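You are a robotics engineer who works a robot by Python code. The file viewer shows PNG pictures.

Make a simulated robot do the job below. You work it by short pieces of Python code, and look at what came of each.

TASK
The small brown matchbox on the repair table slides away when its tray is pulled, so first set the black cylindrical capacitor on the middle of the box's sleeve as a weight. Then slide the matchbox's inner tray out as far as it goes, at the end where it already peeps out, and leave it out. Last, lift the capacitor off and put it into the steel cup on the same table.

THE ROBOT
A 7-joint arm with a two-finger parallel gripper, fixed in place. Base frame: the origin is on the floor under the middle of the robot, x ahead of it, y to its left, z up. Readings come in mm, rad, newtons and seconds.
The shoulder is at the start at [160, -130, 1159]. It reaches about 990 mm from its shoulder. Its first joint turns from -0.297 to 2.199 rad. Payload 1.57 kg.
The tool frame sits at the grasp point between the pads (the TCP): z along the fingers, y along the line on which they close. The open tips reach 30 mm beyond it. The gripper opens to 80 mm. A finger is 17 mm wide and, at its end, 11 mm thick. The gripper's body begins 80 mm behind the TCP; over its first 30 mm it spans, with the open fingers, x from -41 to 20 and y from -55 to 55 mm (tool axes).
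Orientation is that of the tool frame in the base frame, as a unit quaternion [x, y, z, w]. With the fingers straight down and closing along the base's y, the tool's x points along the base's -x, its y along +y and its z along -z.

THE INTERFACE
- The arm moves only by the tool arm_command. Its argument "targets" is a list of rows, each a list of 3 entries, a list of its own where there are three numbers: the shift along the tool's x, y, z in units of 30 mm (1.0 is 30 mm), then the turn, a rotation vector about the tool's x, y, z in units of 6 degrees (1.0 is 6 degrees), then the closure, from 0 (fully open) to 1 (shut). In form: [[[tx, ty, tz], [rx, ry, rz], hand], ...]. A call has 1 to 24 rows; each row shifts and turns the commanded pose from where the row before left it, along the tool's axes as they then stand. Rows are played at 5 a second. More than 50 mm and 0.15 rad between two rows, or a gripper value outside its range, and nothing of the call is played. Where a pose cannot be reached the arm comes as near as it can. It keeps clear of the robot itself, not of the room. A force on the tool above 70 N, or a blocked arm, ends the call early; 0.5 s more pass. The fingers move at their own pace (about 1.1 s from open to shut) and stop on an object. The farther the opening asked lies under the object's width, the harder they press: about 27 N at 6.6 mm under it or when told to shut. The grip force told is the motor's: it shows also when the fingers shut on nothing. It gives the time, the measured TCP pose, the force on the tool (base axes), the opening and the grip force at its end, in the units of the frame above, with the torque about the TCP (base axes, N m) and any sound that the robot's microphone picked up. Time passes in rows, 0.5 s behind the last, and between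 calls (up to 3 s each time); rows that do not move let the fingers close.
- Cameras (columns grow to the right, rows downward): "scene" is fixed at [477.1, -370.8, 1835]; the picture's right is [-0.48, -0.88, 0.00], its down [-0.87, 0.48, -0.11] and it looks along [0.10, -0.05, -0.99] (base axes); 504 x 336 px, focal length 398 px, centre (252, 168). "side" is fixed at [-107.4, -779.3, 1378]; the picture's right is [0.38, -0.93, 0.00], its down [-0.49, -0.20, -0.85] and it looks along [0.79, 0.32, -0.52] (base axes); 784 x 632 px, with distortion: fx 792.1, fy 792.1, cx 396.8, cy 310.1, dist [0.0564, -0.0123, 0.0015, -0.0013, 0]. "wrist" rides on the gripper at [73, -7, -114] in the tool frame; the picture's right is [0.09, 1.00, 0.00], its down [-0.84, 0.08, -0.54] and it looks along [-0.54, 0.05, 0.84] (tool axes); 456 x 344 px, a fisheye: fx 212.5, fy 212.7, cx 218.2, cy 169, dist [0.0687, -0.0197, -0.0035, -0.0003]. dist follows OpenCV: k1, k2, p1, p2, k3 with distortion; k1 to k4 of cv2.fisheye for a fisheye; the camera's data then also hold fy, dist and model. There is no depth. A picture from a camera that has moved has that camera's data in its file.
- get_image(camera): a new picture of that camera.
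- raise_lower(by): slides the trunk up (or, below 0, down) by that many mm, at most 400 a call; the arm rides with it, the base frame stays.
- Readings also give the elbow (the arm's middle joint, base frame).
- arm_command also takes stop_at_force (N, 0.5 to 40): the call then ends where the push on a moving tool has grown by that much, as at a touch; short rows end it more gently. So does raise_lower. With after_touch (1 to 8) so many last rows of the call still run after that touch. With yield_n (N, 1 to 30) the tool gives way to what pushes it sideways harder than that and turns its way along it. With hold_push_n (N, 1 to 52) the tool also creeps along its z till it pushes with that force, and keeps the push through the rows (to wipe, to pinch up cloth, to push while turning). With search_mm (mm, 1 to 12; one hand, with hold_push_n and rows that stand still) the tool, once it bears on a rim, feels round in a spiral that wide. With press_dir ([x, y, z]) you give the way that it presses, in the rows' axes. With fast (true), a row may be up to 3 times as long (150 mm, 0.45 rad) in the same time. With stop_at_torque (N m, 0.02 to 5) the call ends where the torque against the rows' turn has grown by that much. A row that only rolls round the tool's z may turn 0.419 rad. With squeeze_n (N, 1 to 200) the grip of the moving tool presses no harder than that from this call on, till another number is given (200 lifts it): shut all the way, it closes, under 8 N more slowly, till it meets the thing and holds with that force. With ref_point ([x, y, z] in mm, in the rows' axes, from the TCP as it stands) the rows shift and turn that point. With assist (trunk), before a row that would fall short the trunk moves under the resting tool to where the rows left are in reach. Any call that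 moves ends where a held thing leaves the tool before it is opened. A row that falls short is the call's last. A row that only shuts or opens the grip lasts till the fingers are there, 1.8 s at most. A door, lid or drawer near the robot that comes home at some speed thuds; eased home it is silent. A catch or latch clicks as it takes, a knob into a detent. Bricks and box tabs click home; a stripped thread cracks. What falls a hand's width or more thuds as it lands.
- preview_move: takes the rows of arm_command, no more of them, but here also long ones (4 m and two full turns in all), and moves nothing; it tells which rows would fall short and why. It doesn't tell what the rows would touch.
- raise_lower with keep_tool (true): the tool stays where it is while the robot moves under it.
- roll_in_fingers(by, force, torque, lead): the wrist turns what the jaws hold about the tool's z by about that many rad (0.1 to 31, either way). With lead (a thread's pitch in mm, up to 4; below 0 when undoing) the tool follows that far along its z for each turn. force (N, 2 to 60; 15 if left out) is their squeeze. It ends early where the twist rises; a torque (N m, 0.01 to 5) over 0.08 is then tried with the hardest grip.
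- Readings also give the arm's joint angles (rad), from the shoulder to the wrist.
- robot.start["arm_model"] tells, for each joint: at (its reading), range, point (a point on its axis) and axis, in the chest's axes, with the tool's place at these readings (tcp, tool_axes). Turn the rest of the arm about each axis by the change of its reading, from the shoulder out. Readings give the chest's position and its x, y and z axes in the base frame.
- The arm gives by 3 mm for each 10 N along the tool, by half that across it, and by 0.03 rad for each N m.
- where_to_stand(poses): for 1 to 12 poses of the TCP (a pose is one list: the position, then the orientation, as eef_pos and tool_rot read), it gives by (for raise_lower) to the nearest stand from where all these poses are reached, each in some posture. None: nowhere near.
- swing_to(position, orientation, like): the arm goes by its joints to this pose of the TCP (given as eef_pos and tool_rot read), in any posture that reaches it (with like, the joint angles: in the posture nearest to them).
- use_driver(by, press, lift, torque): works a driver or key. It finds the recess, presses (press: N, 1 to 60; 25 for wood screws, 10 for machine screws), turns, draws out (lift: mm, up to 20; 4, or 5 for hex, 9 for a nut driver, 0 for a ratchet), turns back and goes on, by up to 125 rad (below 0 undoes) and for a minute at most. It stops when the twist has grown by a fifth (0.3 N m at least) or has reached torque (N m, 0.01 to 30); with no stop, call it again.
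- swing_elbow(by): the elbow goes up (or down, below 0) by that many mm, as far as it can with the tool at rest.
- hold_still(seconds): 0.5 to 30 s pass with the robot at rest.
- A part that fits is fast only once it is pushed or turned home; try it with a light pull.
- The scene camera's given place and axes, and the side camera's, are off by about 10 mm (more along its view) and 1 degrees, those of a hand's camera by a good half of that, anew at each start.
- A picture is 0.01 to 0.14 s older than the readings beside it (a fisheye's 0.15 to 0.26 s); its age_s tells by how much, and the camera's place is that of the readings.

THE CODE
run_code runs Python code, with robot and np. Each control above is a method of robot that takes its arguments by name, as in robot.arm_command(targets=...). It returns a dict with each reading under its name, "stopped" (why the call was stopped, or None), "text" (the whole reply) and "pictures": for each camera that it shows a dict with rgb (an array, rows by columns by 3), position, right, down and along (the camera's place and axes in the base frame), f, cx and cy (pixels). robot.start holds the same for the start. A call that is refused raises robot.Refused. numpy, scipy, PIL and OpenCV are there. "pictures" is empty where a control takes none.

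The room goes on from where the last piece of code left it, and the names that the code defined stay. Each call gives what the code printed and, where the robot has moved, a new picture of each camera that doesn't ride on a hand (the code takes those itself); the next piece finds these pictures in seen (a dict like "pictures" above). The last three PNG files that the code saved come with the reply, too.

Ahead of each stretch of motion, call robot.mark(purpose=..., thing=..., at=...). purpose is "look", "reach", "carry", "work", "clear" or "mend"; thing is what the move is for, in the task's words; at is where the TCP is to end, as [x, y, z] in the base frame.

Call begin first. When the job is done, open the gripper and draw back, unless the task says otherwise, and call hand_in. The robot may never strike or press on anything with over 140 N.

Request:
begin()

```text
The code runs in /workdir/runs/start0.
time: 0.0
eef_pos: [709.3, -34.8, 1047.9]
tool_rot: [0.0, 1.0, 0.0, 0.0]
force: [0.1, 0.2, -0.1]
wrist_torque: [-0.01, 0.01, 0.0]
width: 80.1
grasp_force: 0.0
joint angles: [-0.223, 0.593, -0.073, 1.672, 0.052, 0.878, 0.129]
elbow: [410.1, -76.5, 1469.8]
trunk travel left (down, up): [-734.0, 56.0]
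chest position: [159.9, -0.1, 1158.1]
chest axes: [[1.0, 0.0002, -0.0006], [-0.0002, 1.0, -0.0003], [0.0006, 0.0003, 1.0]]
at 0 s; pictures: scene, side
```

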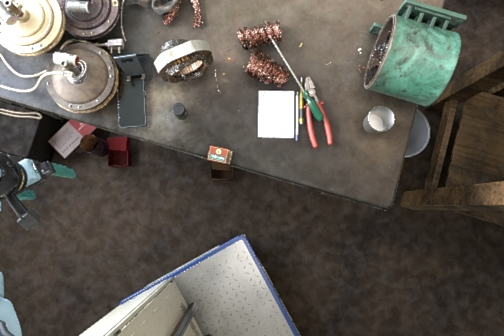

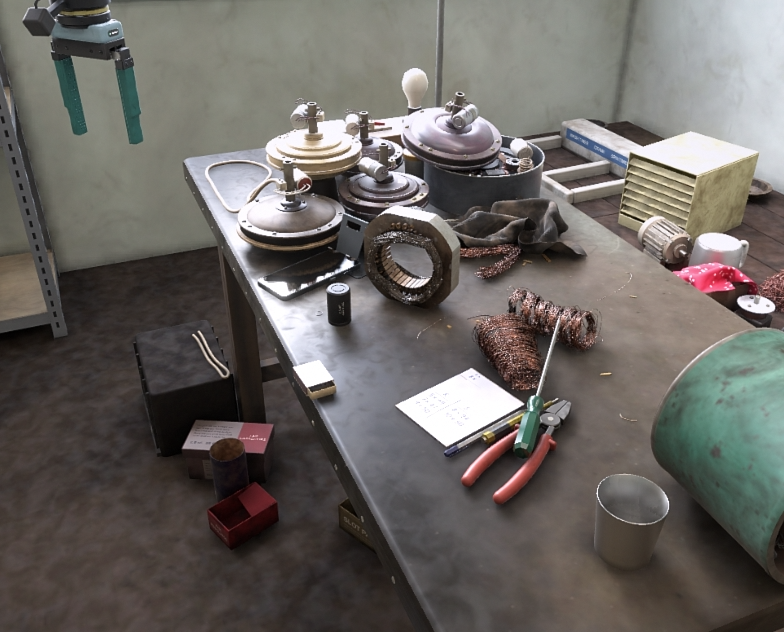

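```python
from PIL import Image
import cv2
print(robot.start.keys())
print(robot.start['arm_model'])
P=robot.start['pictures']
for k,v in P.items(): print(k,{a:b for a,b in v.items() if a!='rgb'})
def crop(pic,box,s,name):
    im=Image.fromarray(pic['rgb'] if isinstance(pic,dict) else pic).crop(box); im=im.resize((im.width*s,im.height*s),Image.BICUBIC); im.save(name)
crop(P['scene'],(160,90,260,190),9,'a.png')
crop(P['side'],(270,270,390,420),7,'b.png')
w=robot.get_image(camera='wrist')
print(w.keys())
w0=w['pictures']['wrist']
print({a:b for a,b in w0.items() if a!='rgb'})
crop(w0,(0,0,456,344),2,'c.png')
```

```text
dict_keys(['stopped', 'text', 'time', 'eef_pos', 'tool_rot', 'force', 'wrist_torque', 'width', 'grasp_force', 'joint angles', 'elbow', 'trunk travel left (down, up)', 'chest position', 'chest axes', 'pictures', 'arm_model'])
{'at': [-0.22253, 0.59306, -0.07243, 1.67255, 0.05219, 0.87773, 0.12915], 'range': [[-0.2618, 2.16421], [-0.31416, 2.70526], [-2.56563, 2.56563], [0.03491, 2.56563], [-2.86234, 2.86234], [-2.00713, 2.00713], [-3.00197, 3.00197]], 'point': [[-0.6, -130.3, -99.6], [-0.7, -130.3, 0.4], [65.1, -115.5, 100.7], [250.8, -76.4, 312.9], [362.5, -59.8, 269.9], [547.9, -35.8, 114.9], [548.0, -35.8, 44.9]], 'axis': [[0.0006, 0.0003, -1.0], [-0.2207, 0.9753, 0.0002], [0.5446, 0.1231, 0.8296], [-0.1615, 0.986, -0.0403], [0.7634, 0.099, -0.6383], [-0.1287, 0.9917, -0.0002], [0.0008, -0.0001, -1.0]], 'slides': [False, False, False, False, False, False, False], 'tcp': [548.1, -35.8, -110.1], 'tool_axes': [[-1.0, 0.0001, -0.0008], [0.0001, 1.0, -0.0001], [0.0008, -0.0001, -1.0]]}
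scene {'position': array([ 477.1, -370.8, 1835. ]), 'right': array([-0.4798, -0.8774,  0.    ]), 'down': array([-0.8721,  0.4769, -0.1094]), 'along': array([ 0.096 , -0.0525, -0.994 ]), 'f': 398.5, 'cx': 252.0, 'cy': 168.0, 'age_s': 0.101}
wrist {'position': array([ 635.8,  -41.8, 1162.8]), 'right': array([-9.260e-02,  9.957e-01, -4.000e-04]), 'down': array([0.8373, 0.078 , 0.5412]), 'along': array([ 0.5389,  0.0497, -0.8409]), 'f': 212.5, 'cx': 218.2, 'cy': 169.0, 'fy': 212.7, 'dist': array([ 0.0687, -0.0197, -0.0035, -0.0003]), 'model': 'fisheye', 'age_s': 0.237}
side {'position': array([-107.4, -779.3, 1378. ]), 'right': array([ 0.3755, -0.9268,  0.    ]), 'down': array([-0.4852, -0.1966, -0.852 ]), 'along': array([ 0.7897,  0.32  , -0.5235]), 'f': 792.1, 'cx': 396.8, 'cy': 310.1, 'fy': 792.1, 'dist': array([ 0.0564, -0.0123,  0.0015, -0.0013,  0.    ]), 'model': 'radial', 'age_s': 0.12}
dict_keys(['stopped', 'text', 'taken', 'pictures'])
{'position': array([ 635.8,  -41.8, 1162.8]), 'right': array([-9.260e-02,  9.957e-01, -4.000e-04]), 'down': array([0.8373, 0.078 , 0.5412]), 'along': array([ 0.5389,  0.0497, -0.8409]), 'f': 212.5, 'cx': 218.2, 'cy': 169.0, 'fy': 212.7, 'dist': array([ 0.0687, -0.0197, -0.0035, -0.0003]), 'model': 'fisheye', 'age_s': 0.237}
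at 0 s; pictures: a.png, b.png, c.png
```

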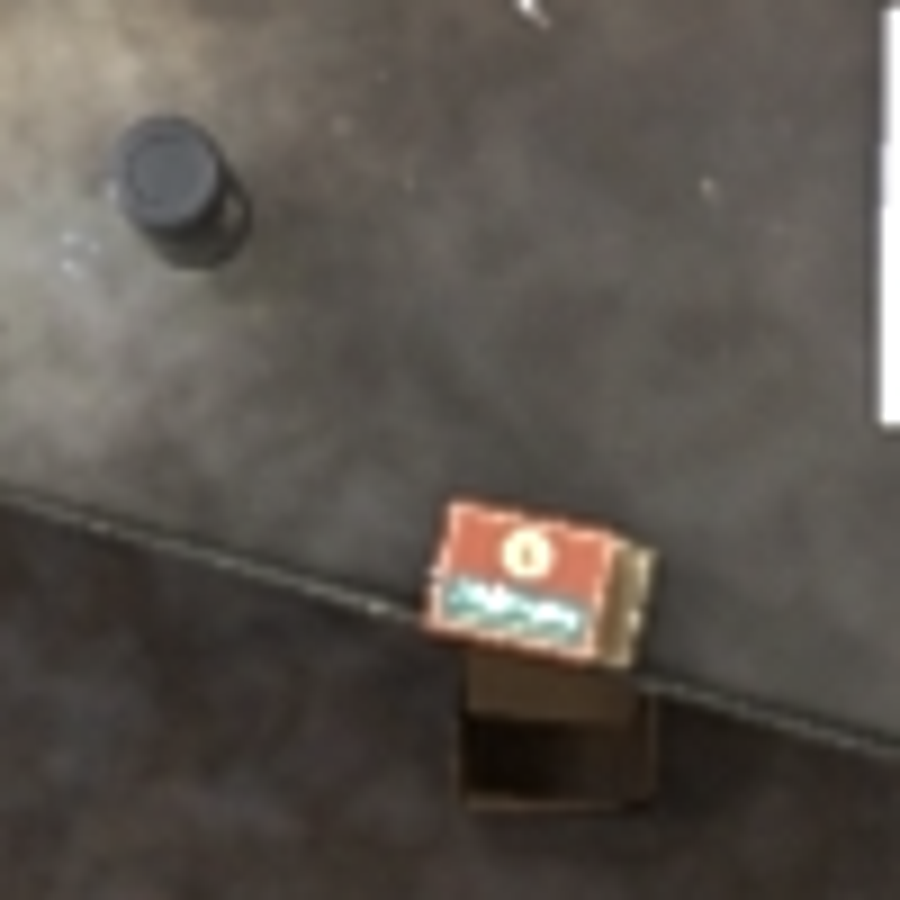

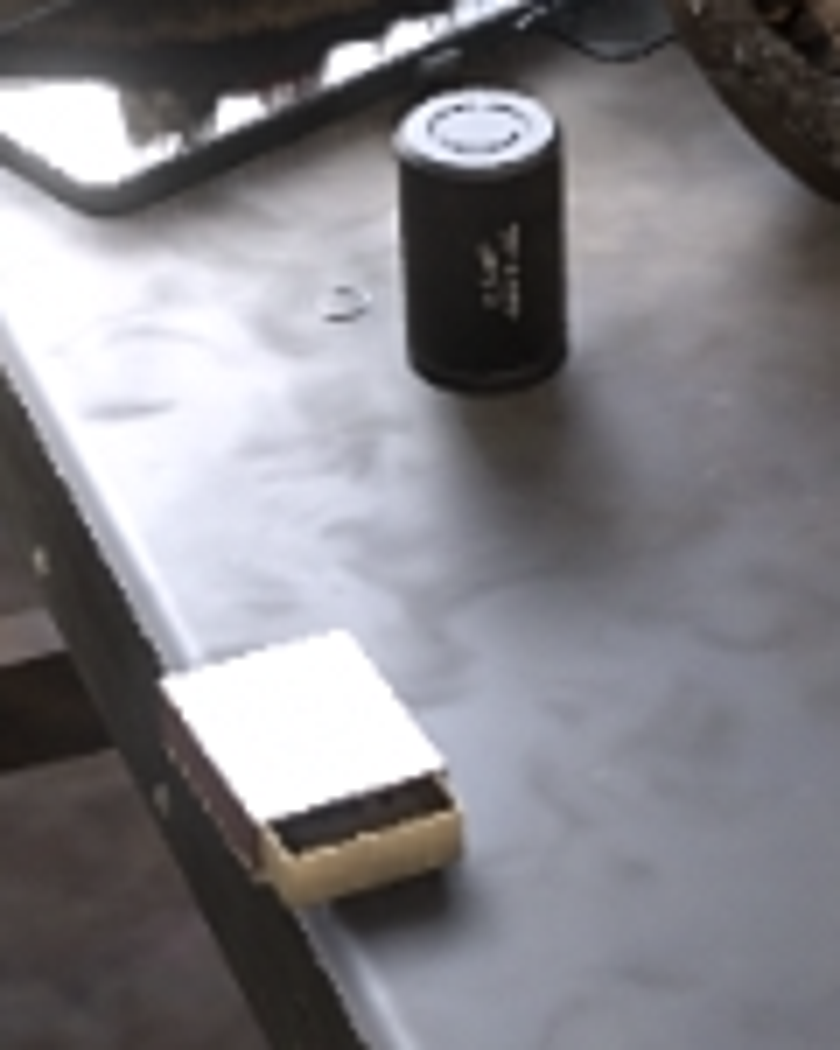

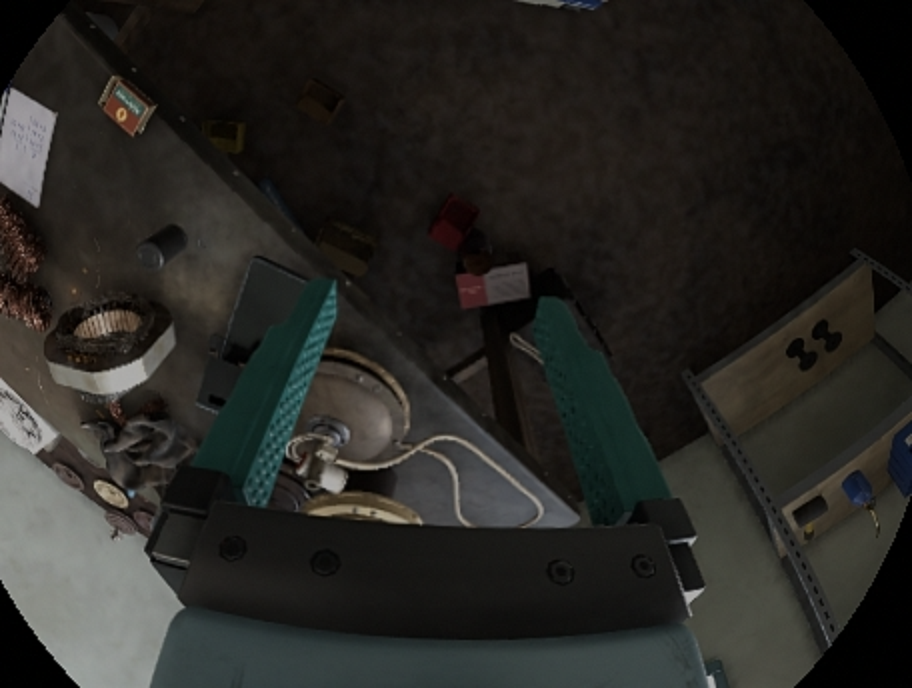

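```python
from scipy.spatial.transform import Rotation as Rot
np.set_printoptions(precision=3,suppress=True)
def KM(c): return np.array([[c['f'],0,c['cx']],[0,c.get('fy',c['f']),c['cy']],[0,0,1.]])
def RM(c): return np.array([c['right'],c['down'],c['along']]).T
def ray(c,uv):
    p=np.array([[uv]],float)
    m=c.get('model')
    if m=='fisheye': x=cv2.fisheye.undistortPoints(p,KM(c),np.array(c['dist']))[0,0]
    elif m=='radial': x=cv2.undistortPoints(p,KM(c),np.array(c['dist']))[0,0]
    else: x=np.array([(uv[0]-c['cx'])/c['f'],(uv[1]-c['cy'])/c['f']])
    d=RM(c)@np.array([x[0],x[1],1]); return np.array(c['position'],float),d/np.linalg.norm(d)
def proj(c,X):
    X=np.atleast_2d(np.array(X,float)); Y=(X-c['position'])@RM(c); m=c.get('model')
    if m=='fisheye': return cv2.fisheye.projectPoints(Y[None],np.zeros(3),np.zeros(3),KM(c),np.array(c['dist']))[0][0]
    return cv2.projectPoints(Y,np.zeros(3),np.zeros(3),KM(c),np.array(c['dist']) if m else None)[0][:,0]
def tri(*rs):
    A=np.zeros((3,3));b=np.zeros(3)
    for o,d in rs:
        M=np.eye(3)-np.outer(d,d);A+=M;b+=M@o
    X=np.linalg.solve(A,b)
    return X,[round(float(np.linalg.norm(np.cross(X-o,d))),1) for o,d in rs]
def onz(c,uv,z):
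    o,d=ray(c,uv); return o+d*(z-o[2])/d[2]
S,D=P['scene'],P['side']
sa=lambda x,y:(160+x/9-.5,90+y/9-.5)
sb=lambda x,y:(270+x/7-.5,270+y/7-.5)
pts={'captop':(sa(166,172),sb(477,128)),'c1':(sa(452,498),sb(343,630)),'c2':(sa(420,628),sb(162,680)),'c3':(sa(592,662),sb(255,820)),'c4':(sa(618,534),sb(445,765)),'t3':(sa(630,668),sb(290,862)),'t4':(sa(657,550),sb(462,810)),
'cup':((381,119),(632,497)),'pap1':((258,137),(395,405)),'pap2':((258.5,90.5),(471,367.5)),'pap3':((295,91),(524,403)),'pap4':((294,138),(445,447))}
for k,(a,b) in pts.items(): print(k,*tri(ray(S,a),ray(D,b)))
crop(w0,(20,20,140,150),8,'c.png')
crop(S,(340,80,440,160),9,'a.png')
crop(D,(570,450,700,590),7,'b.png')
```

```text
captop [ 808.921 -321.826  791.449] [8.1, 8.1]
c1 [ 689.789 -349.04   746.568] [9.1, 9.1]
c2 [ 659.795 -323.068  746.896] [7.3, 7.3]
c3 [ 624.378 -363.334  749.448] [8.4, 8.4]
c4 [ 655.237 -388.354  748.22 ] [9.1, 9.1]
t3 [ 617.916 -373.149  746.884] [7.8, 7.8]
t4 [ 645.424 -396.568  746.724] [9.1, 9.1]
cup [ 525.931 -783.022  799.606] [5.0, 5.0]
pap1 [ 647.784 -478.803  736.172] [7.6, 7.6]
pap2 [ 764.788 -544.543  735.87 ] [7.2, 7.2]
pap3 [ 713.288 -633.177  738.059] [7.9, 7.9]
pap4 [ 597.088 -565.332  735.196] [8.1, 8.1]
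at 0 s; pictures: c.png, a.png, b.png
```

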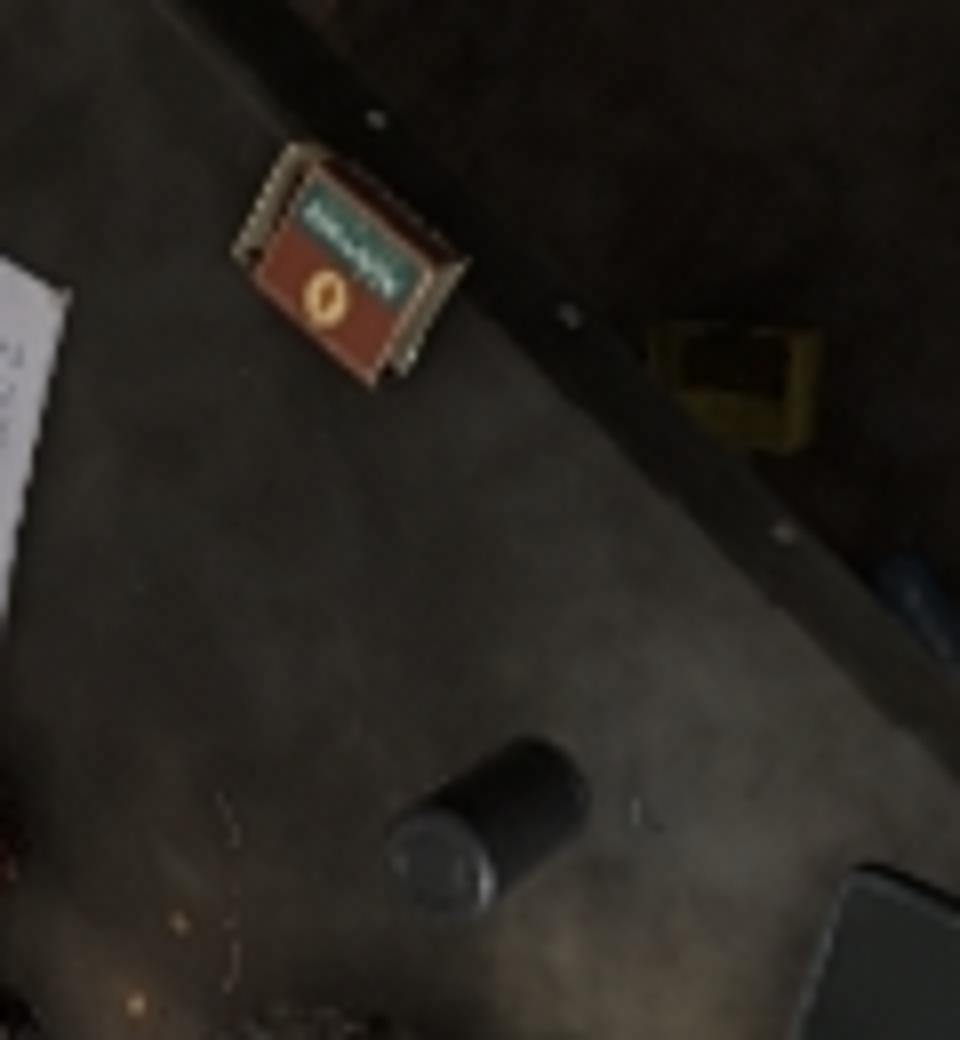

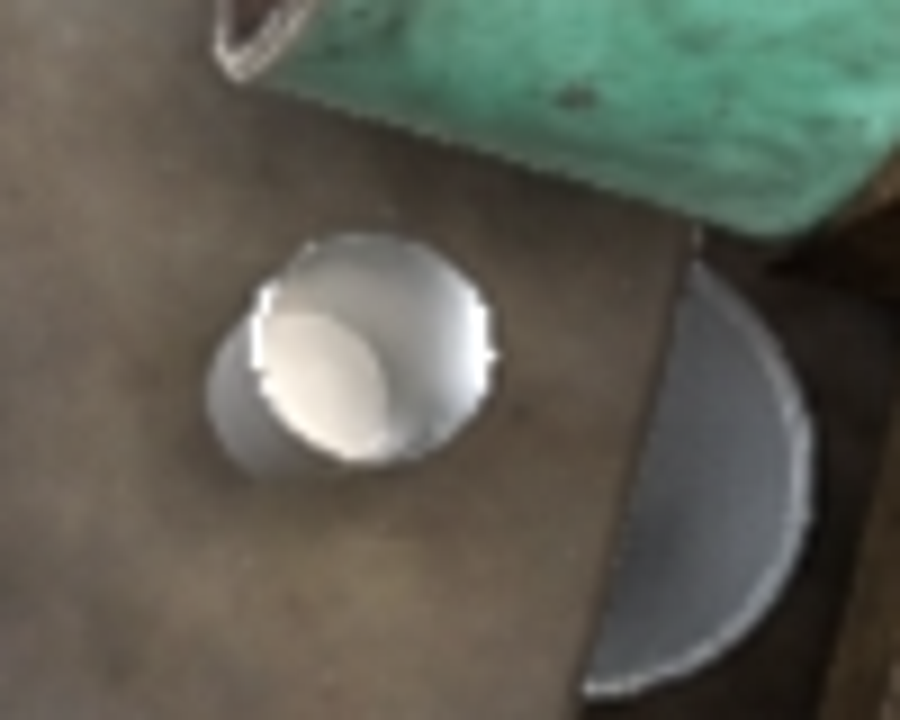

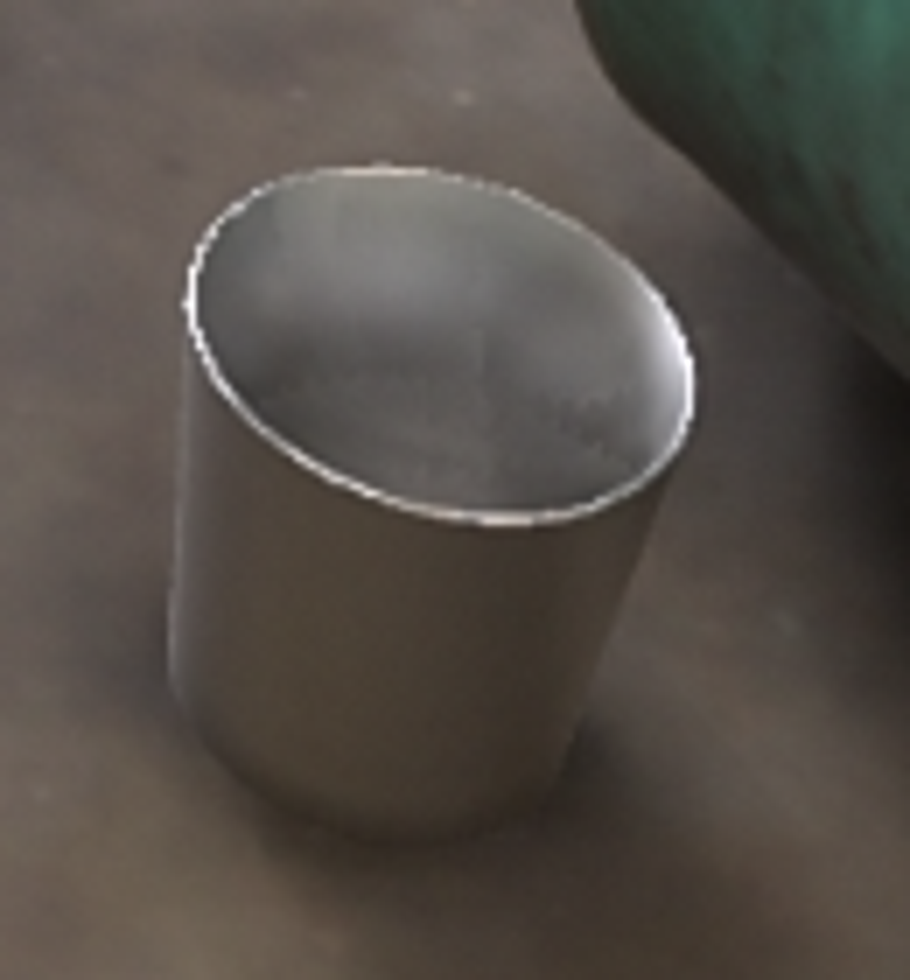

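```python
sc=lambda x,y:(20+x/8-.5,20+y/8-.5)
wp={'captop':sc(440,865),'c1':sc(372,390),'c2':sc(437,263),'c3':sc(314,160),'c4':sc(250,285),'t3':sc(293,143),'t4':sc(232,255),'pap2':sc(72,292)}
for k,c in wp.items():
    a,b=pts[k]; print(k,*tri(ray(S,a),ray(D,b),ray(w0,c)),*tri(ray(D,b),ray(w0,c)))
print('stator top',*tri(ray(S,(183,48)),ray(D,(412,213))))
print('fan shaft top',*tri(ray(S,(70,68)),ray(D,(288,162))))
def Rz(deg): return Rot.from_euler('z',deg,degrees=True)*Rot.from_quat([0,1,0,0])
R0=Rz(49)
print(R0.as_matrix())
q=list(R0.as_quat())
for p in ([809,-322,795],[657,-356,815],[628,-388,768],[526,-783,805],[526,-783,900]):
    print(p,robot.where_to_stand(poses=[p+q])['text'])
print(robot.where_to_stand(poses=[p+q for p in ([809,-322,795],[657,-356,815],[628,-388,768],[526,-783,805],[526,-783,900])])['text'])
crop(D,(20,0,170,160),6,'a.png')
crop(S,(0,140,90,230),10,'b.png')
```

```text
captop [ 801.331 -324.878  797.489] [10.5, 7.7, 5.3] [ 793.232 -322.369  799.885] [2.0, 2.0]
c1 [ 681.824 -352.841  756.51 ] [11.5, 9.5, 5.2] [ 674.322 -351.041  758.357] [4.1, 4.1]
c2 [ 651.332 -327.326  757.59 ] [10.9, 7.6, 5.8] [ 644.077 -326.958  759.007] [2.9, 2.9]
c3 [ 618.217 -366.24   757.898] [10.5, 8.6, 4.4] [ 611.941 -364.471  759.351] [3.7, 3.7]
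c4 [ 648.385 -391.445  757.616] [11.0, 9.6, 4.6] [ 641.577 -389.321  759.243] [4.4, 4.4]
t3 [ 612.174 -375.809  754.913] [9.7, 8.0, 4.1] [ 606.335 -374.195  756.26 ] [3.5, 3.5]
t4 [ 639.14  -399.342  755.482] [10.8, 9.5, 4.3] [ 632.677 -397.029  757.068] [4.4, 4.4]
pap2 [ 705.725 -533.573  751.003] [58.0, 25.7, 80.4] [ 666.147 -528.872  753.887] [49.8, 49.8]
stator top [ 906.456 -404.586  887.071] [11.2, 11.2]
fan shaft top [ 992.501 -144.123  896.048] [5.7, 5.7]
[[-0.656 -0.755  0.   ]
 [-0.755  0.656  0.   ]
 [-0.     0.    -1.   ]]
[809, -322, 795] by: -100.0
[657, -356, 815] by: 0.0
[628, -388, 768] by: 0.0
[526, -783, 805] by: None
[526, -783, 900] by: None
by: None
at 0 s; pictures: scene, side, a.png, b.png
```

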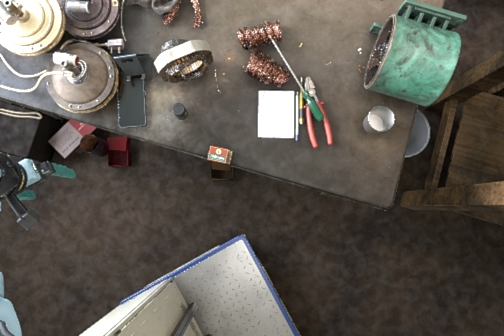

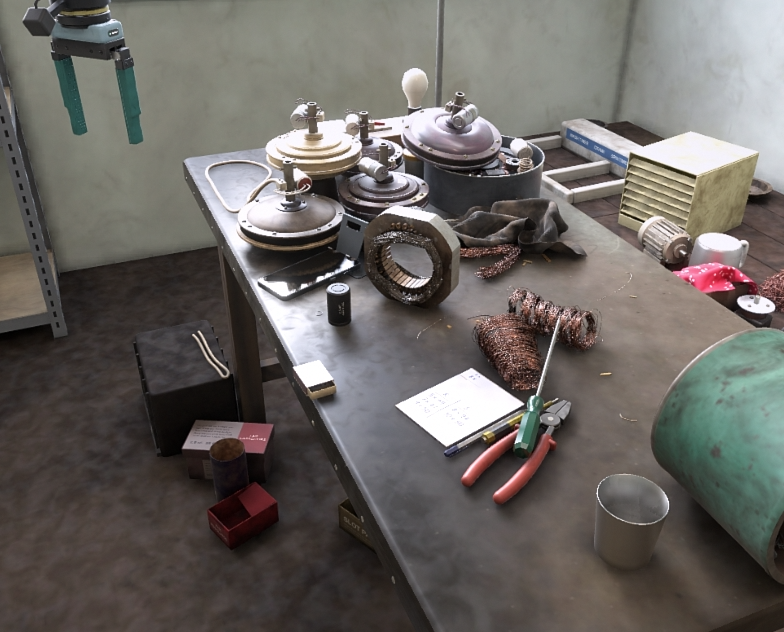

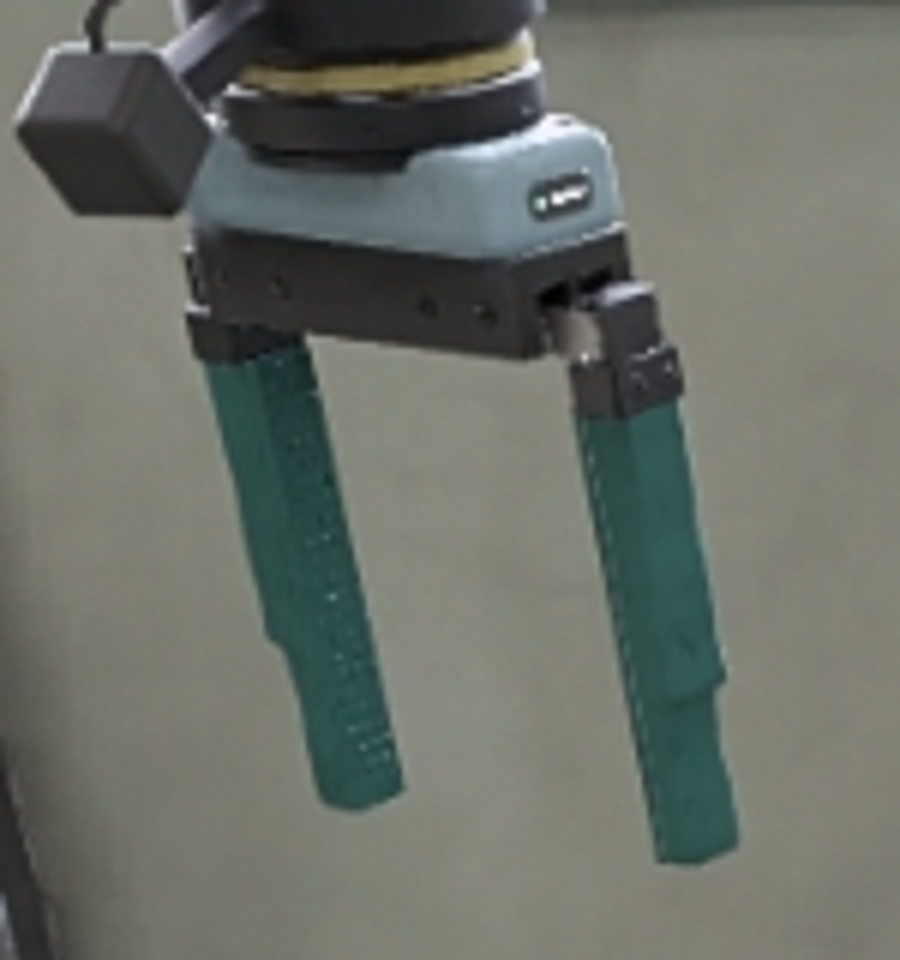

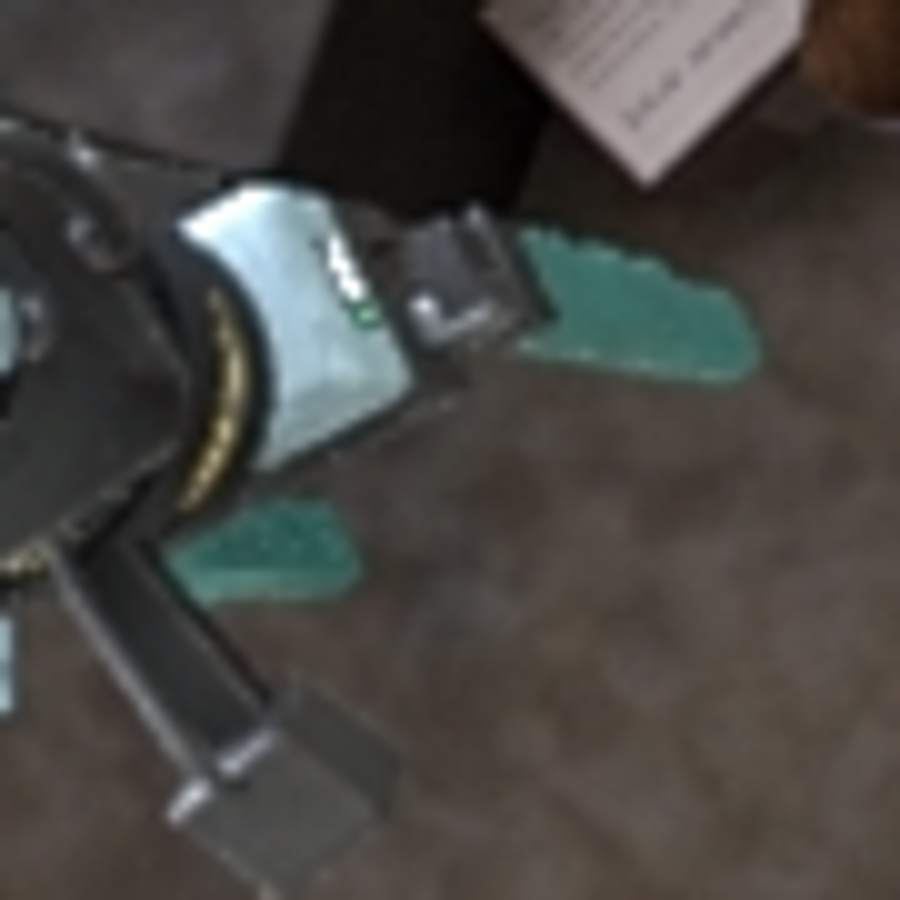

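```python
def RL(yaw,lean): return Rz(yaw)*Rot.from_euler('y',-lean,degrees=True)
print(RL(-61,10).as_matrix())
for lean in (0,3,6,10,15,20):
    q=list(RL(-61,lean).as_quat())
    print(lean,[robot.where_to_stand(poses=[p+q])['text'] for p in ([518,-783,810],[518,-783,900])], robot.where_to_stand(poses=[p+q for p in ([518,-783,810],[518,-783,900])])['text'])
tcp=np.array(robot.start['eef_pos'])
for sy in (1,-1):
    X=tcp+[0,45.5*sy,-30]
    print(sy,(proj(D,X)+.5-[20,0])*6,(proj(S,X)+.5-[0,140])*10)
def overlay(c,box,s,name,polys=(),dots=(),gain=1.0):
    a=np.clip((c['rgb']/255.)**(1/gain)*255,0,255).astype(np.uint8)
    im=Image.fromarray(a).crop(box); im=np.array(im.resize((im.width*s,im.height*s),Image.BICUBIC))
    for pl in polys:
        uv=(proj(c,pl)+.5-box[:2])*s
        cv2.polylines(im,[np.round(uv).astype(np.int32)],True,(255,255,0),1,cv2.LINE_AA)
    for d in dots:
        uv=((proj(c,d)+.5-box[:2])*s)[0]
        cv2.circle(im,(int(round(uv[0])),int(round(uv[1]))),3,(255,0,0),-1)
    Image.fromarray(im).save(name)
def fingers(r):
    p=np.array(r['eef_pos']);R=Rot.from_quat(r['tool_rot']);h=r['width']/2;out=[]
    for s in (1,-1):
        out.append(p+R.apply([[8.5,s*h,30],[-8.5,s*h,30],[-8.5,s*(h+11),30],[8.5,s*(h+11),30]]))
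        out.append(p+R.apply([[8.5,s*h,z] for z in range(30,-61,-10)]+[[-8.5,s*h,z] for z in range(-60,31,10)]))
    return out
overlay(w0,(70,110,370,290),4,'c.png',fingers(robot.start),gain=1.6)
```

```text
[[-0.477  0.875  0.084]
 [ 0.861  0.485 -0.152]
 [-0.174  0.    -0.985]]
0 ['by: None', 'by: None'] by: None
3 ['by: None', 'by: None'] by: None
6 ['by: -100.0', 'by: 0.0'] by: -100.0
10 ['by: -100.0', 'by: 0.0'] by: -100.0
15 ['by: -100.0', 'by: 0.0'] by: -100.0
20 ['by: -100.0', 'by: 0.0'] by: -100.0
1 [[379.764 781.98 ]] [[342.132 621.755]]
-1 [[716.236 836.121]] [[743.242 408.692]]
at 0 s; pictures: scene, side, c.png
```

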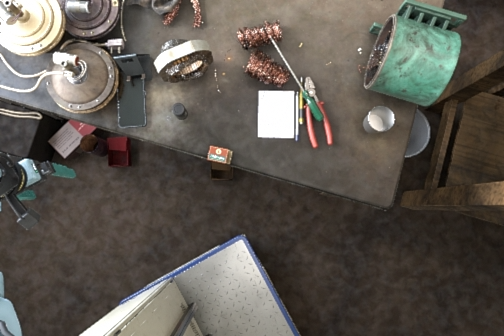

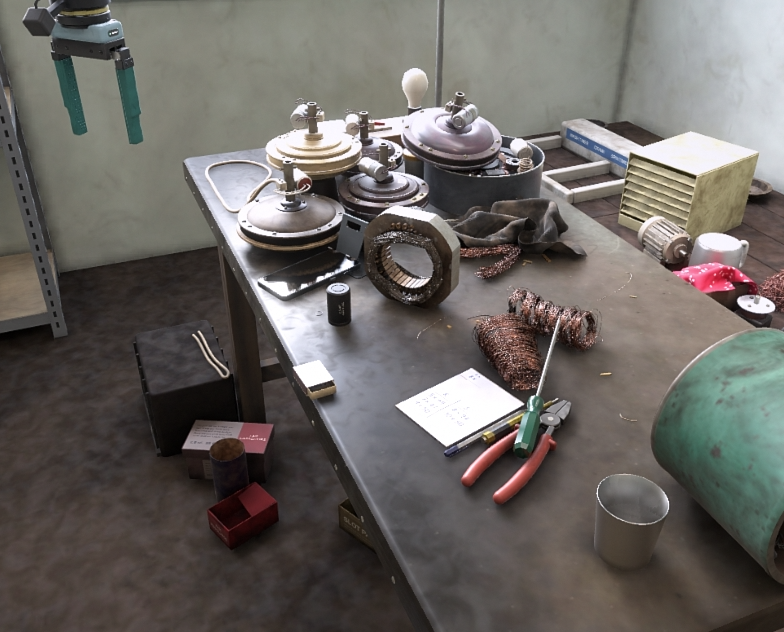

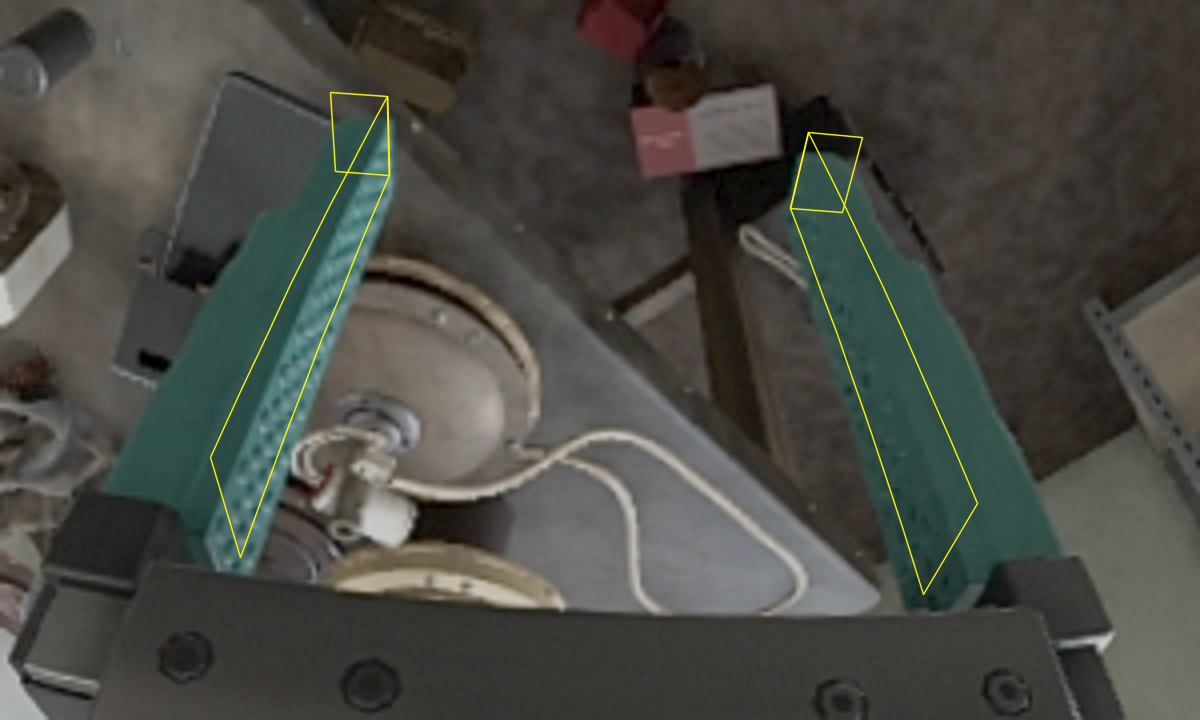

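```python
from scipy.interpolate import CubicSpline, PchipInterpolator
from scipy.spatial.transform import Slerp
last=robot.start
W=[dict(r=robot.start,w=w0,S=S,D=D)]
def pose(r=None):
    r=r or last
    return np.array(r['eef_pos'],float),Rot.from_quat(r['tool_rot'])
def rows_from(poses,p=None,R=None):
    if p is None: p,R=pose()
    out=[]
    for (q,Q,h) in poses:
        out.append([list(map(float,R.inv().apply(np.array(q)-p)/30)),list(map(float,np.degrees((R.inv()*Q).as_rotvec())/6)),float(h)])
        p,R=np.array(q,float),Q
    return out
def bez(ctrl,t):
    c=[np.array(x,float) for x in ctrl]
    while len(c)>1: c=[a*(1-t)+b*t for a,b in zip(c[:-1],c[1:])]
    return c[0]
def ease(t): return 0.35*t+0.65*(3*t*t-2*t**3)
def path(ctrl,R1,h0,h1,n,rwin=(0,1),hwin=(0,1)):
    p,R=pose(); sl=Slerp([0,1],Rot.concatenate([R,R1])); out=[]
    for i in range(1,n+1):
        t=i/n
        tr=np.clip((t-rwin[0])/(rwin[1]-rwin[0]),0,1); th=np.clip((t-hwin[0])/(hwin[1]-hwin[0]),0,1)
        out.append((bez([p]+list(ctrl),ease(t)),sl(float(np.clip(ease(tr),0,1))),h0+(h1-h0)*th))
    return out
cl=lambda w:1-w/80
def go(poses,**kw):
    global last
    last=robot.arm_command(targets=rows_from(poses),**kw); print(last['text']); return last
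def snap():
    d=dict(r=last)
    for k,n in (('w','wrist'),('S','scene'),('D','side')): d[k]=robot.get_image(camera=n)['pictures'][n]
    W.append(d); print('snap',len(W)-1); return d
robot.mark(purpose='reach',thing='black cylindrical capacitor',at=[797,-324,885])
last=robot.raise_lower(by=-105); print(last['text'])
snap()
ps=path([[760,-230,945],[797,-324,925],[797,-324,885]],Rz(49),0,cl(60),14,hwin=(0.3,0.6))
print(robot.preview_move(targets=rows_from(ps))['text'])
overlay(W[-1]['w'],(0,0,456,344),2,'c.png',gain=1.6)
```

```text
time: 1.8
eef_pos: [708.5, -35.4, 943.6]
tool_rot: [0.0, 1.0, -0.001, 0.0]
force: [1.0, -0.2, -0.9]
wrist_torque: [-0.01, -0.03, -0.05]
width: 80.1
grasp_force: 0.1
joint angles: [-0.223, 0.593, -0.073, 1.674, 0.052, 0.876, 0.129]
elbow: [411.5, -75.7, 1366.4]
trunk travel left (down, up): [-629.0, 161.0]
chest position: [160.4, 0.2, 1054.6]
chest axes: [[1.0, 0.0, -0.0006], [0.0, 1.0, -0.0003], [0.0006, 0.0003, 1.0]]
snap 1
every row is in reach
at 2 s; pictures: scene, side, c.png
```

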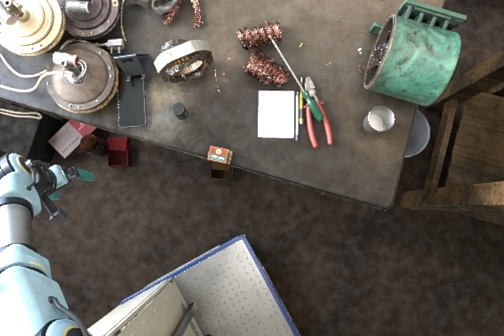

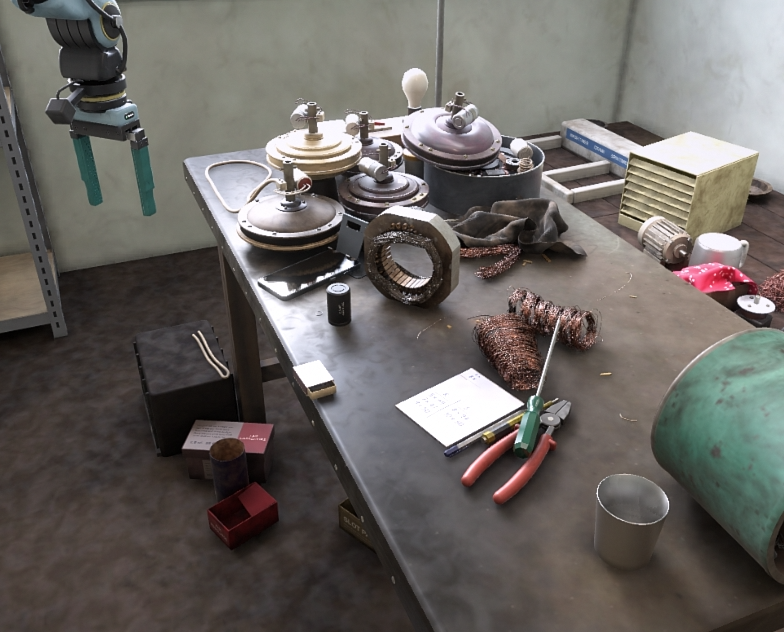

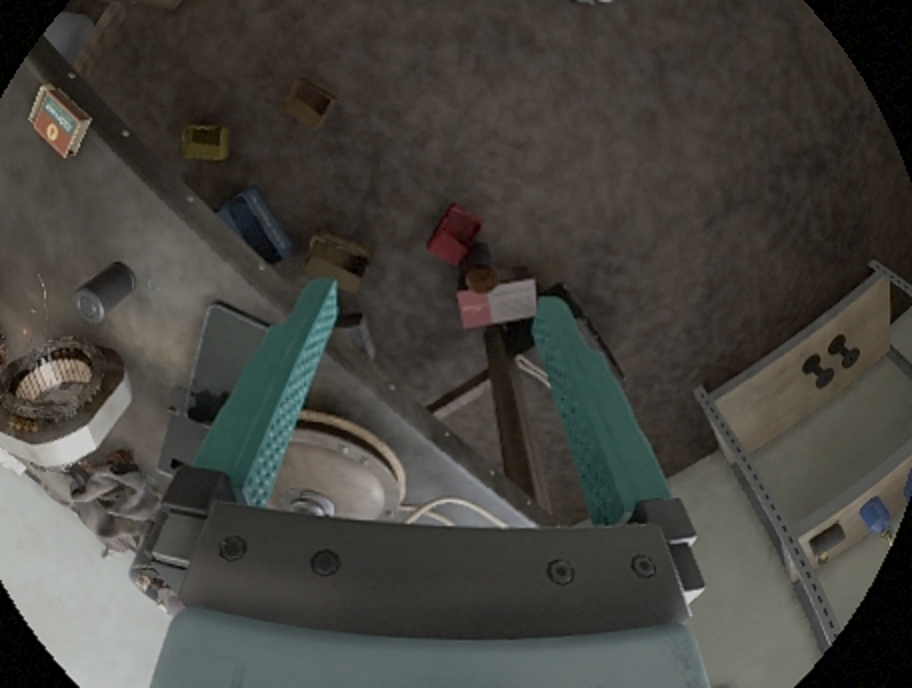

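```python
go(ps); d=snap()
overlay(d['w'],(0,0,456,344),3,'c.png',gain=1.5)
```

```text
time: 5.7
eef_pos: [797.0, -322.9, 884.6]
tool_rot: [-0.416, 0.909, 0.0, -0.001]
force: [-0.6, 0.0, 0.7]
wrist_torque: [0.03, -0.01, -0.03]
width: 61.5
grasp_force: 0.0
joint angles: [0.421, 0.927, 0.234, 1.222, -0.222, 1.018, -1.018]
elbow: [479.5, -263.6, 1265.2]
joints allow a turn about the tool's z of: [4.712, -2.269]
trunk travel left (down, up): [-629.0, 161.0]
chest position: [160.7, 0.7, 1054.7]
chest axes: [[1.0, 0.0, -0.0007], [0.0, 1.0, 0.0001], [0.0007, -0.0001, 1.0]]
snap 2
at 6 s; pictures: scene, side, c.png
```

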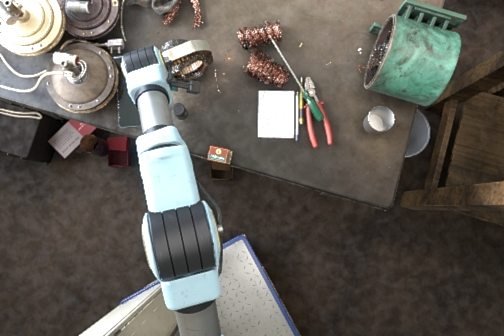

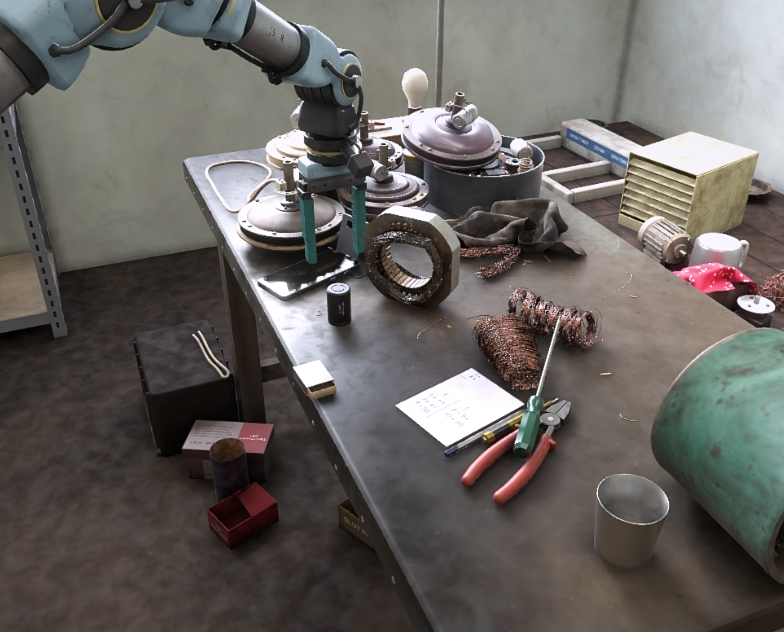

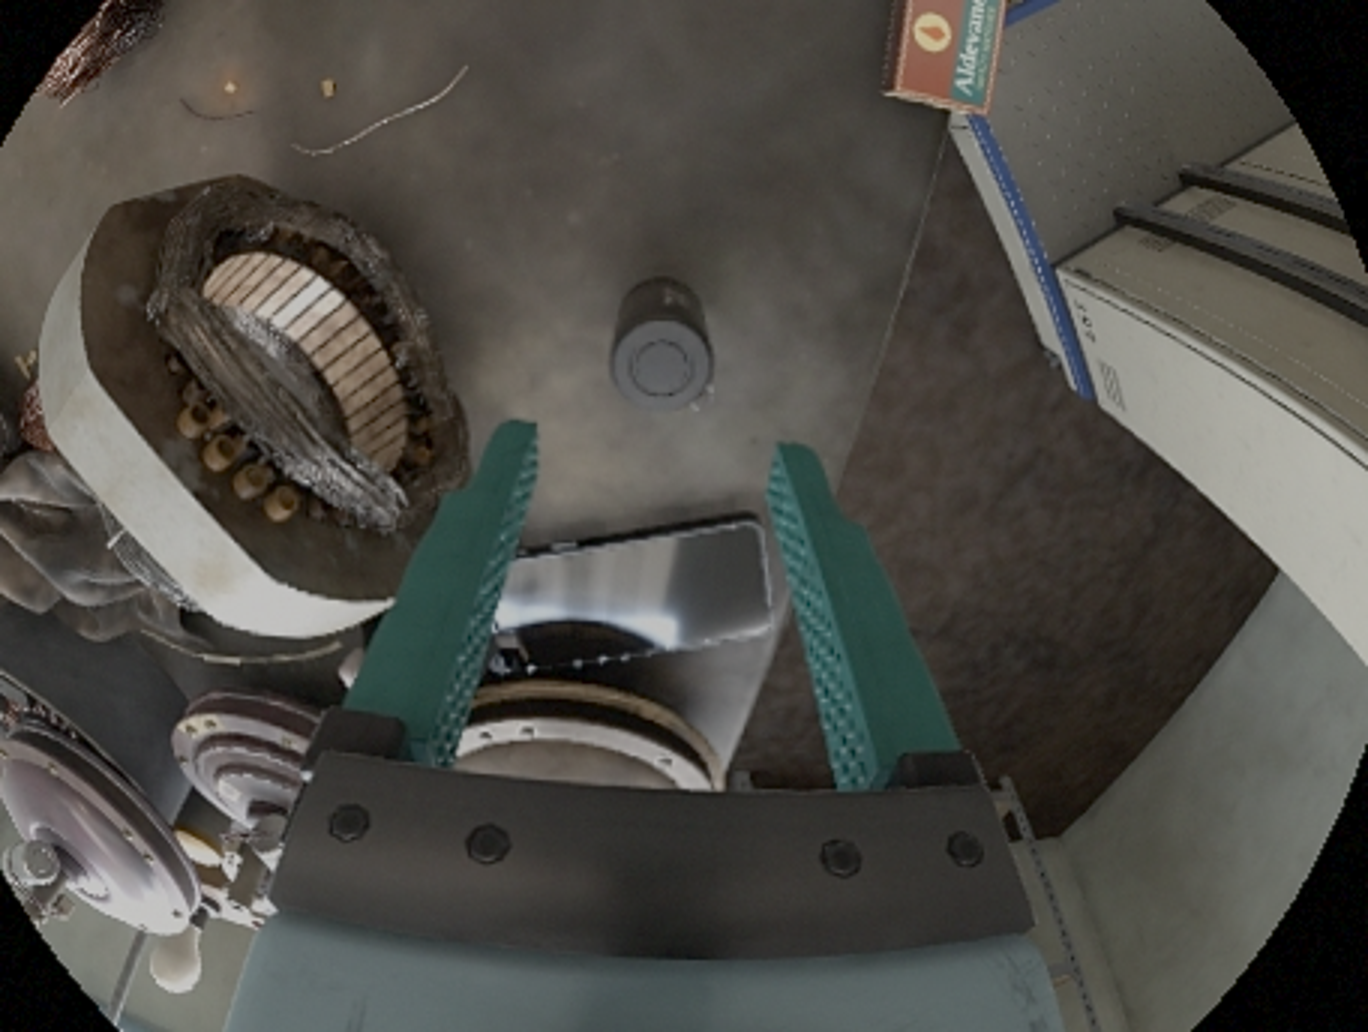

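```python
def tile(items,name,T=400,cols=3,gain=1.3):
    # items: (cam, centre uv, half)
    ims=[]
    for c,uv,h,*rest in items:
        s=T/(2*h)
        M=np.array([[s,0,T/2-s*uv[0]],[0,s,T/2-s*uv[1]]])
        a=np.clip((c['rgb']/255.)**(1/gain)*255,0,255).astype(np.uint8)
        im=cv2.warpAffine(a,M,(T,T),flags=cv2.INTER_CUBIC)
        if rest:
            for q in rest[0]:
                x,y=M@[q[0],q[1],1]; cv2.drawMarker(im,(int(round(x)),int(round(y))),(0,255,255),cv2.MARKER_CROSS,9,1)
        cv2.rectangle(im,(0,0),(T-1,T-1),(255,255,255),1)
        ims.append(im)
    while len(ims)%cols: ims.append(np.zeros_like(ims[0]))
    Image.fromarray(np.vstack([np.hstack(ims[i:i+cols]) for i in range(0,len(ims),cols)])).save(name)
    def back(x,y):
        i=int(y//T)*cols+int(x//T); c,uv,h=items[i][:3]; s=T/(2*h)
        return (uv[0]+(x%T-T/2)/s,uv[1]+(y%T-T/2)/s)
    return back
ba=tile([(W[0]['w'],(63,53),20),(W[1]['w'],(29,60),20),(W[2]['w'],(315,22),25),(W[0]['w'],(80,124),20),(W[1]['w'],(52,146),20),(W[2]['w'],(220,115),25),(S,(219,155),15),(S,(180,111),15),(D,(314,380),25)],'a.png')
bb=tile([(W[0]['D'],(105,125),40),(W[1]['D'],(122,195),40),(W[2]['D'],(335,245),40),(W[0]['D'],(88,50),40),(W[1]['D'],(105,130),40),(W[2]['D'],(335,180),40),(W[2]['w'],(172,155),25),(W[2]['w'],(265,160),25),(W[2]['w'],(93,29),25)],'b.png')
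bc=tile([(S,(218,82),20),(D,(445,322),30),(W[1]['w'],(17,155),20),(W[0]['w'],(42,135),20)],'c.png',cols=2)
```

```text
at 6 s; pictures: a.png, b.png, c.png
```

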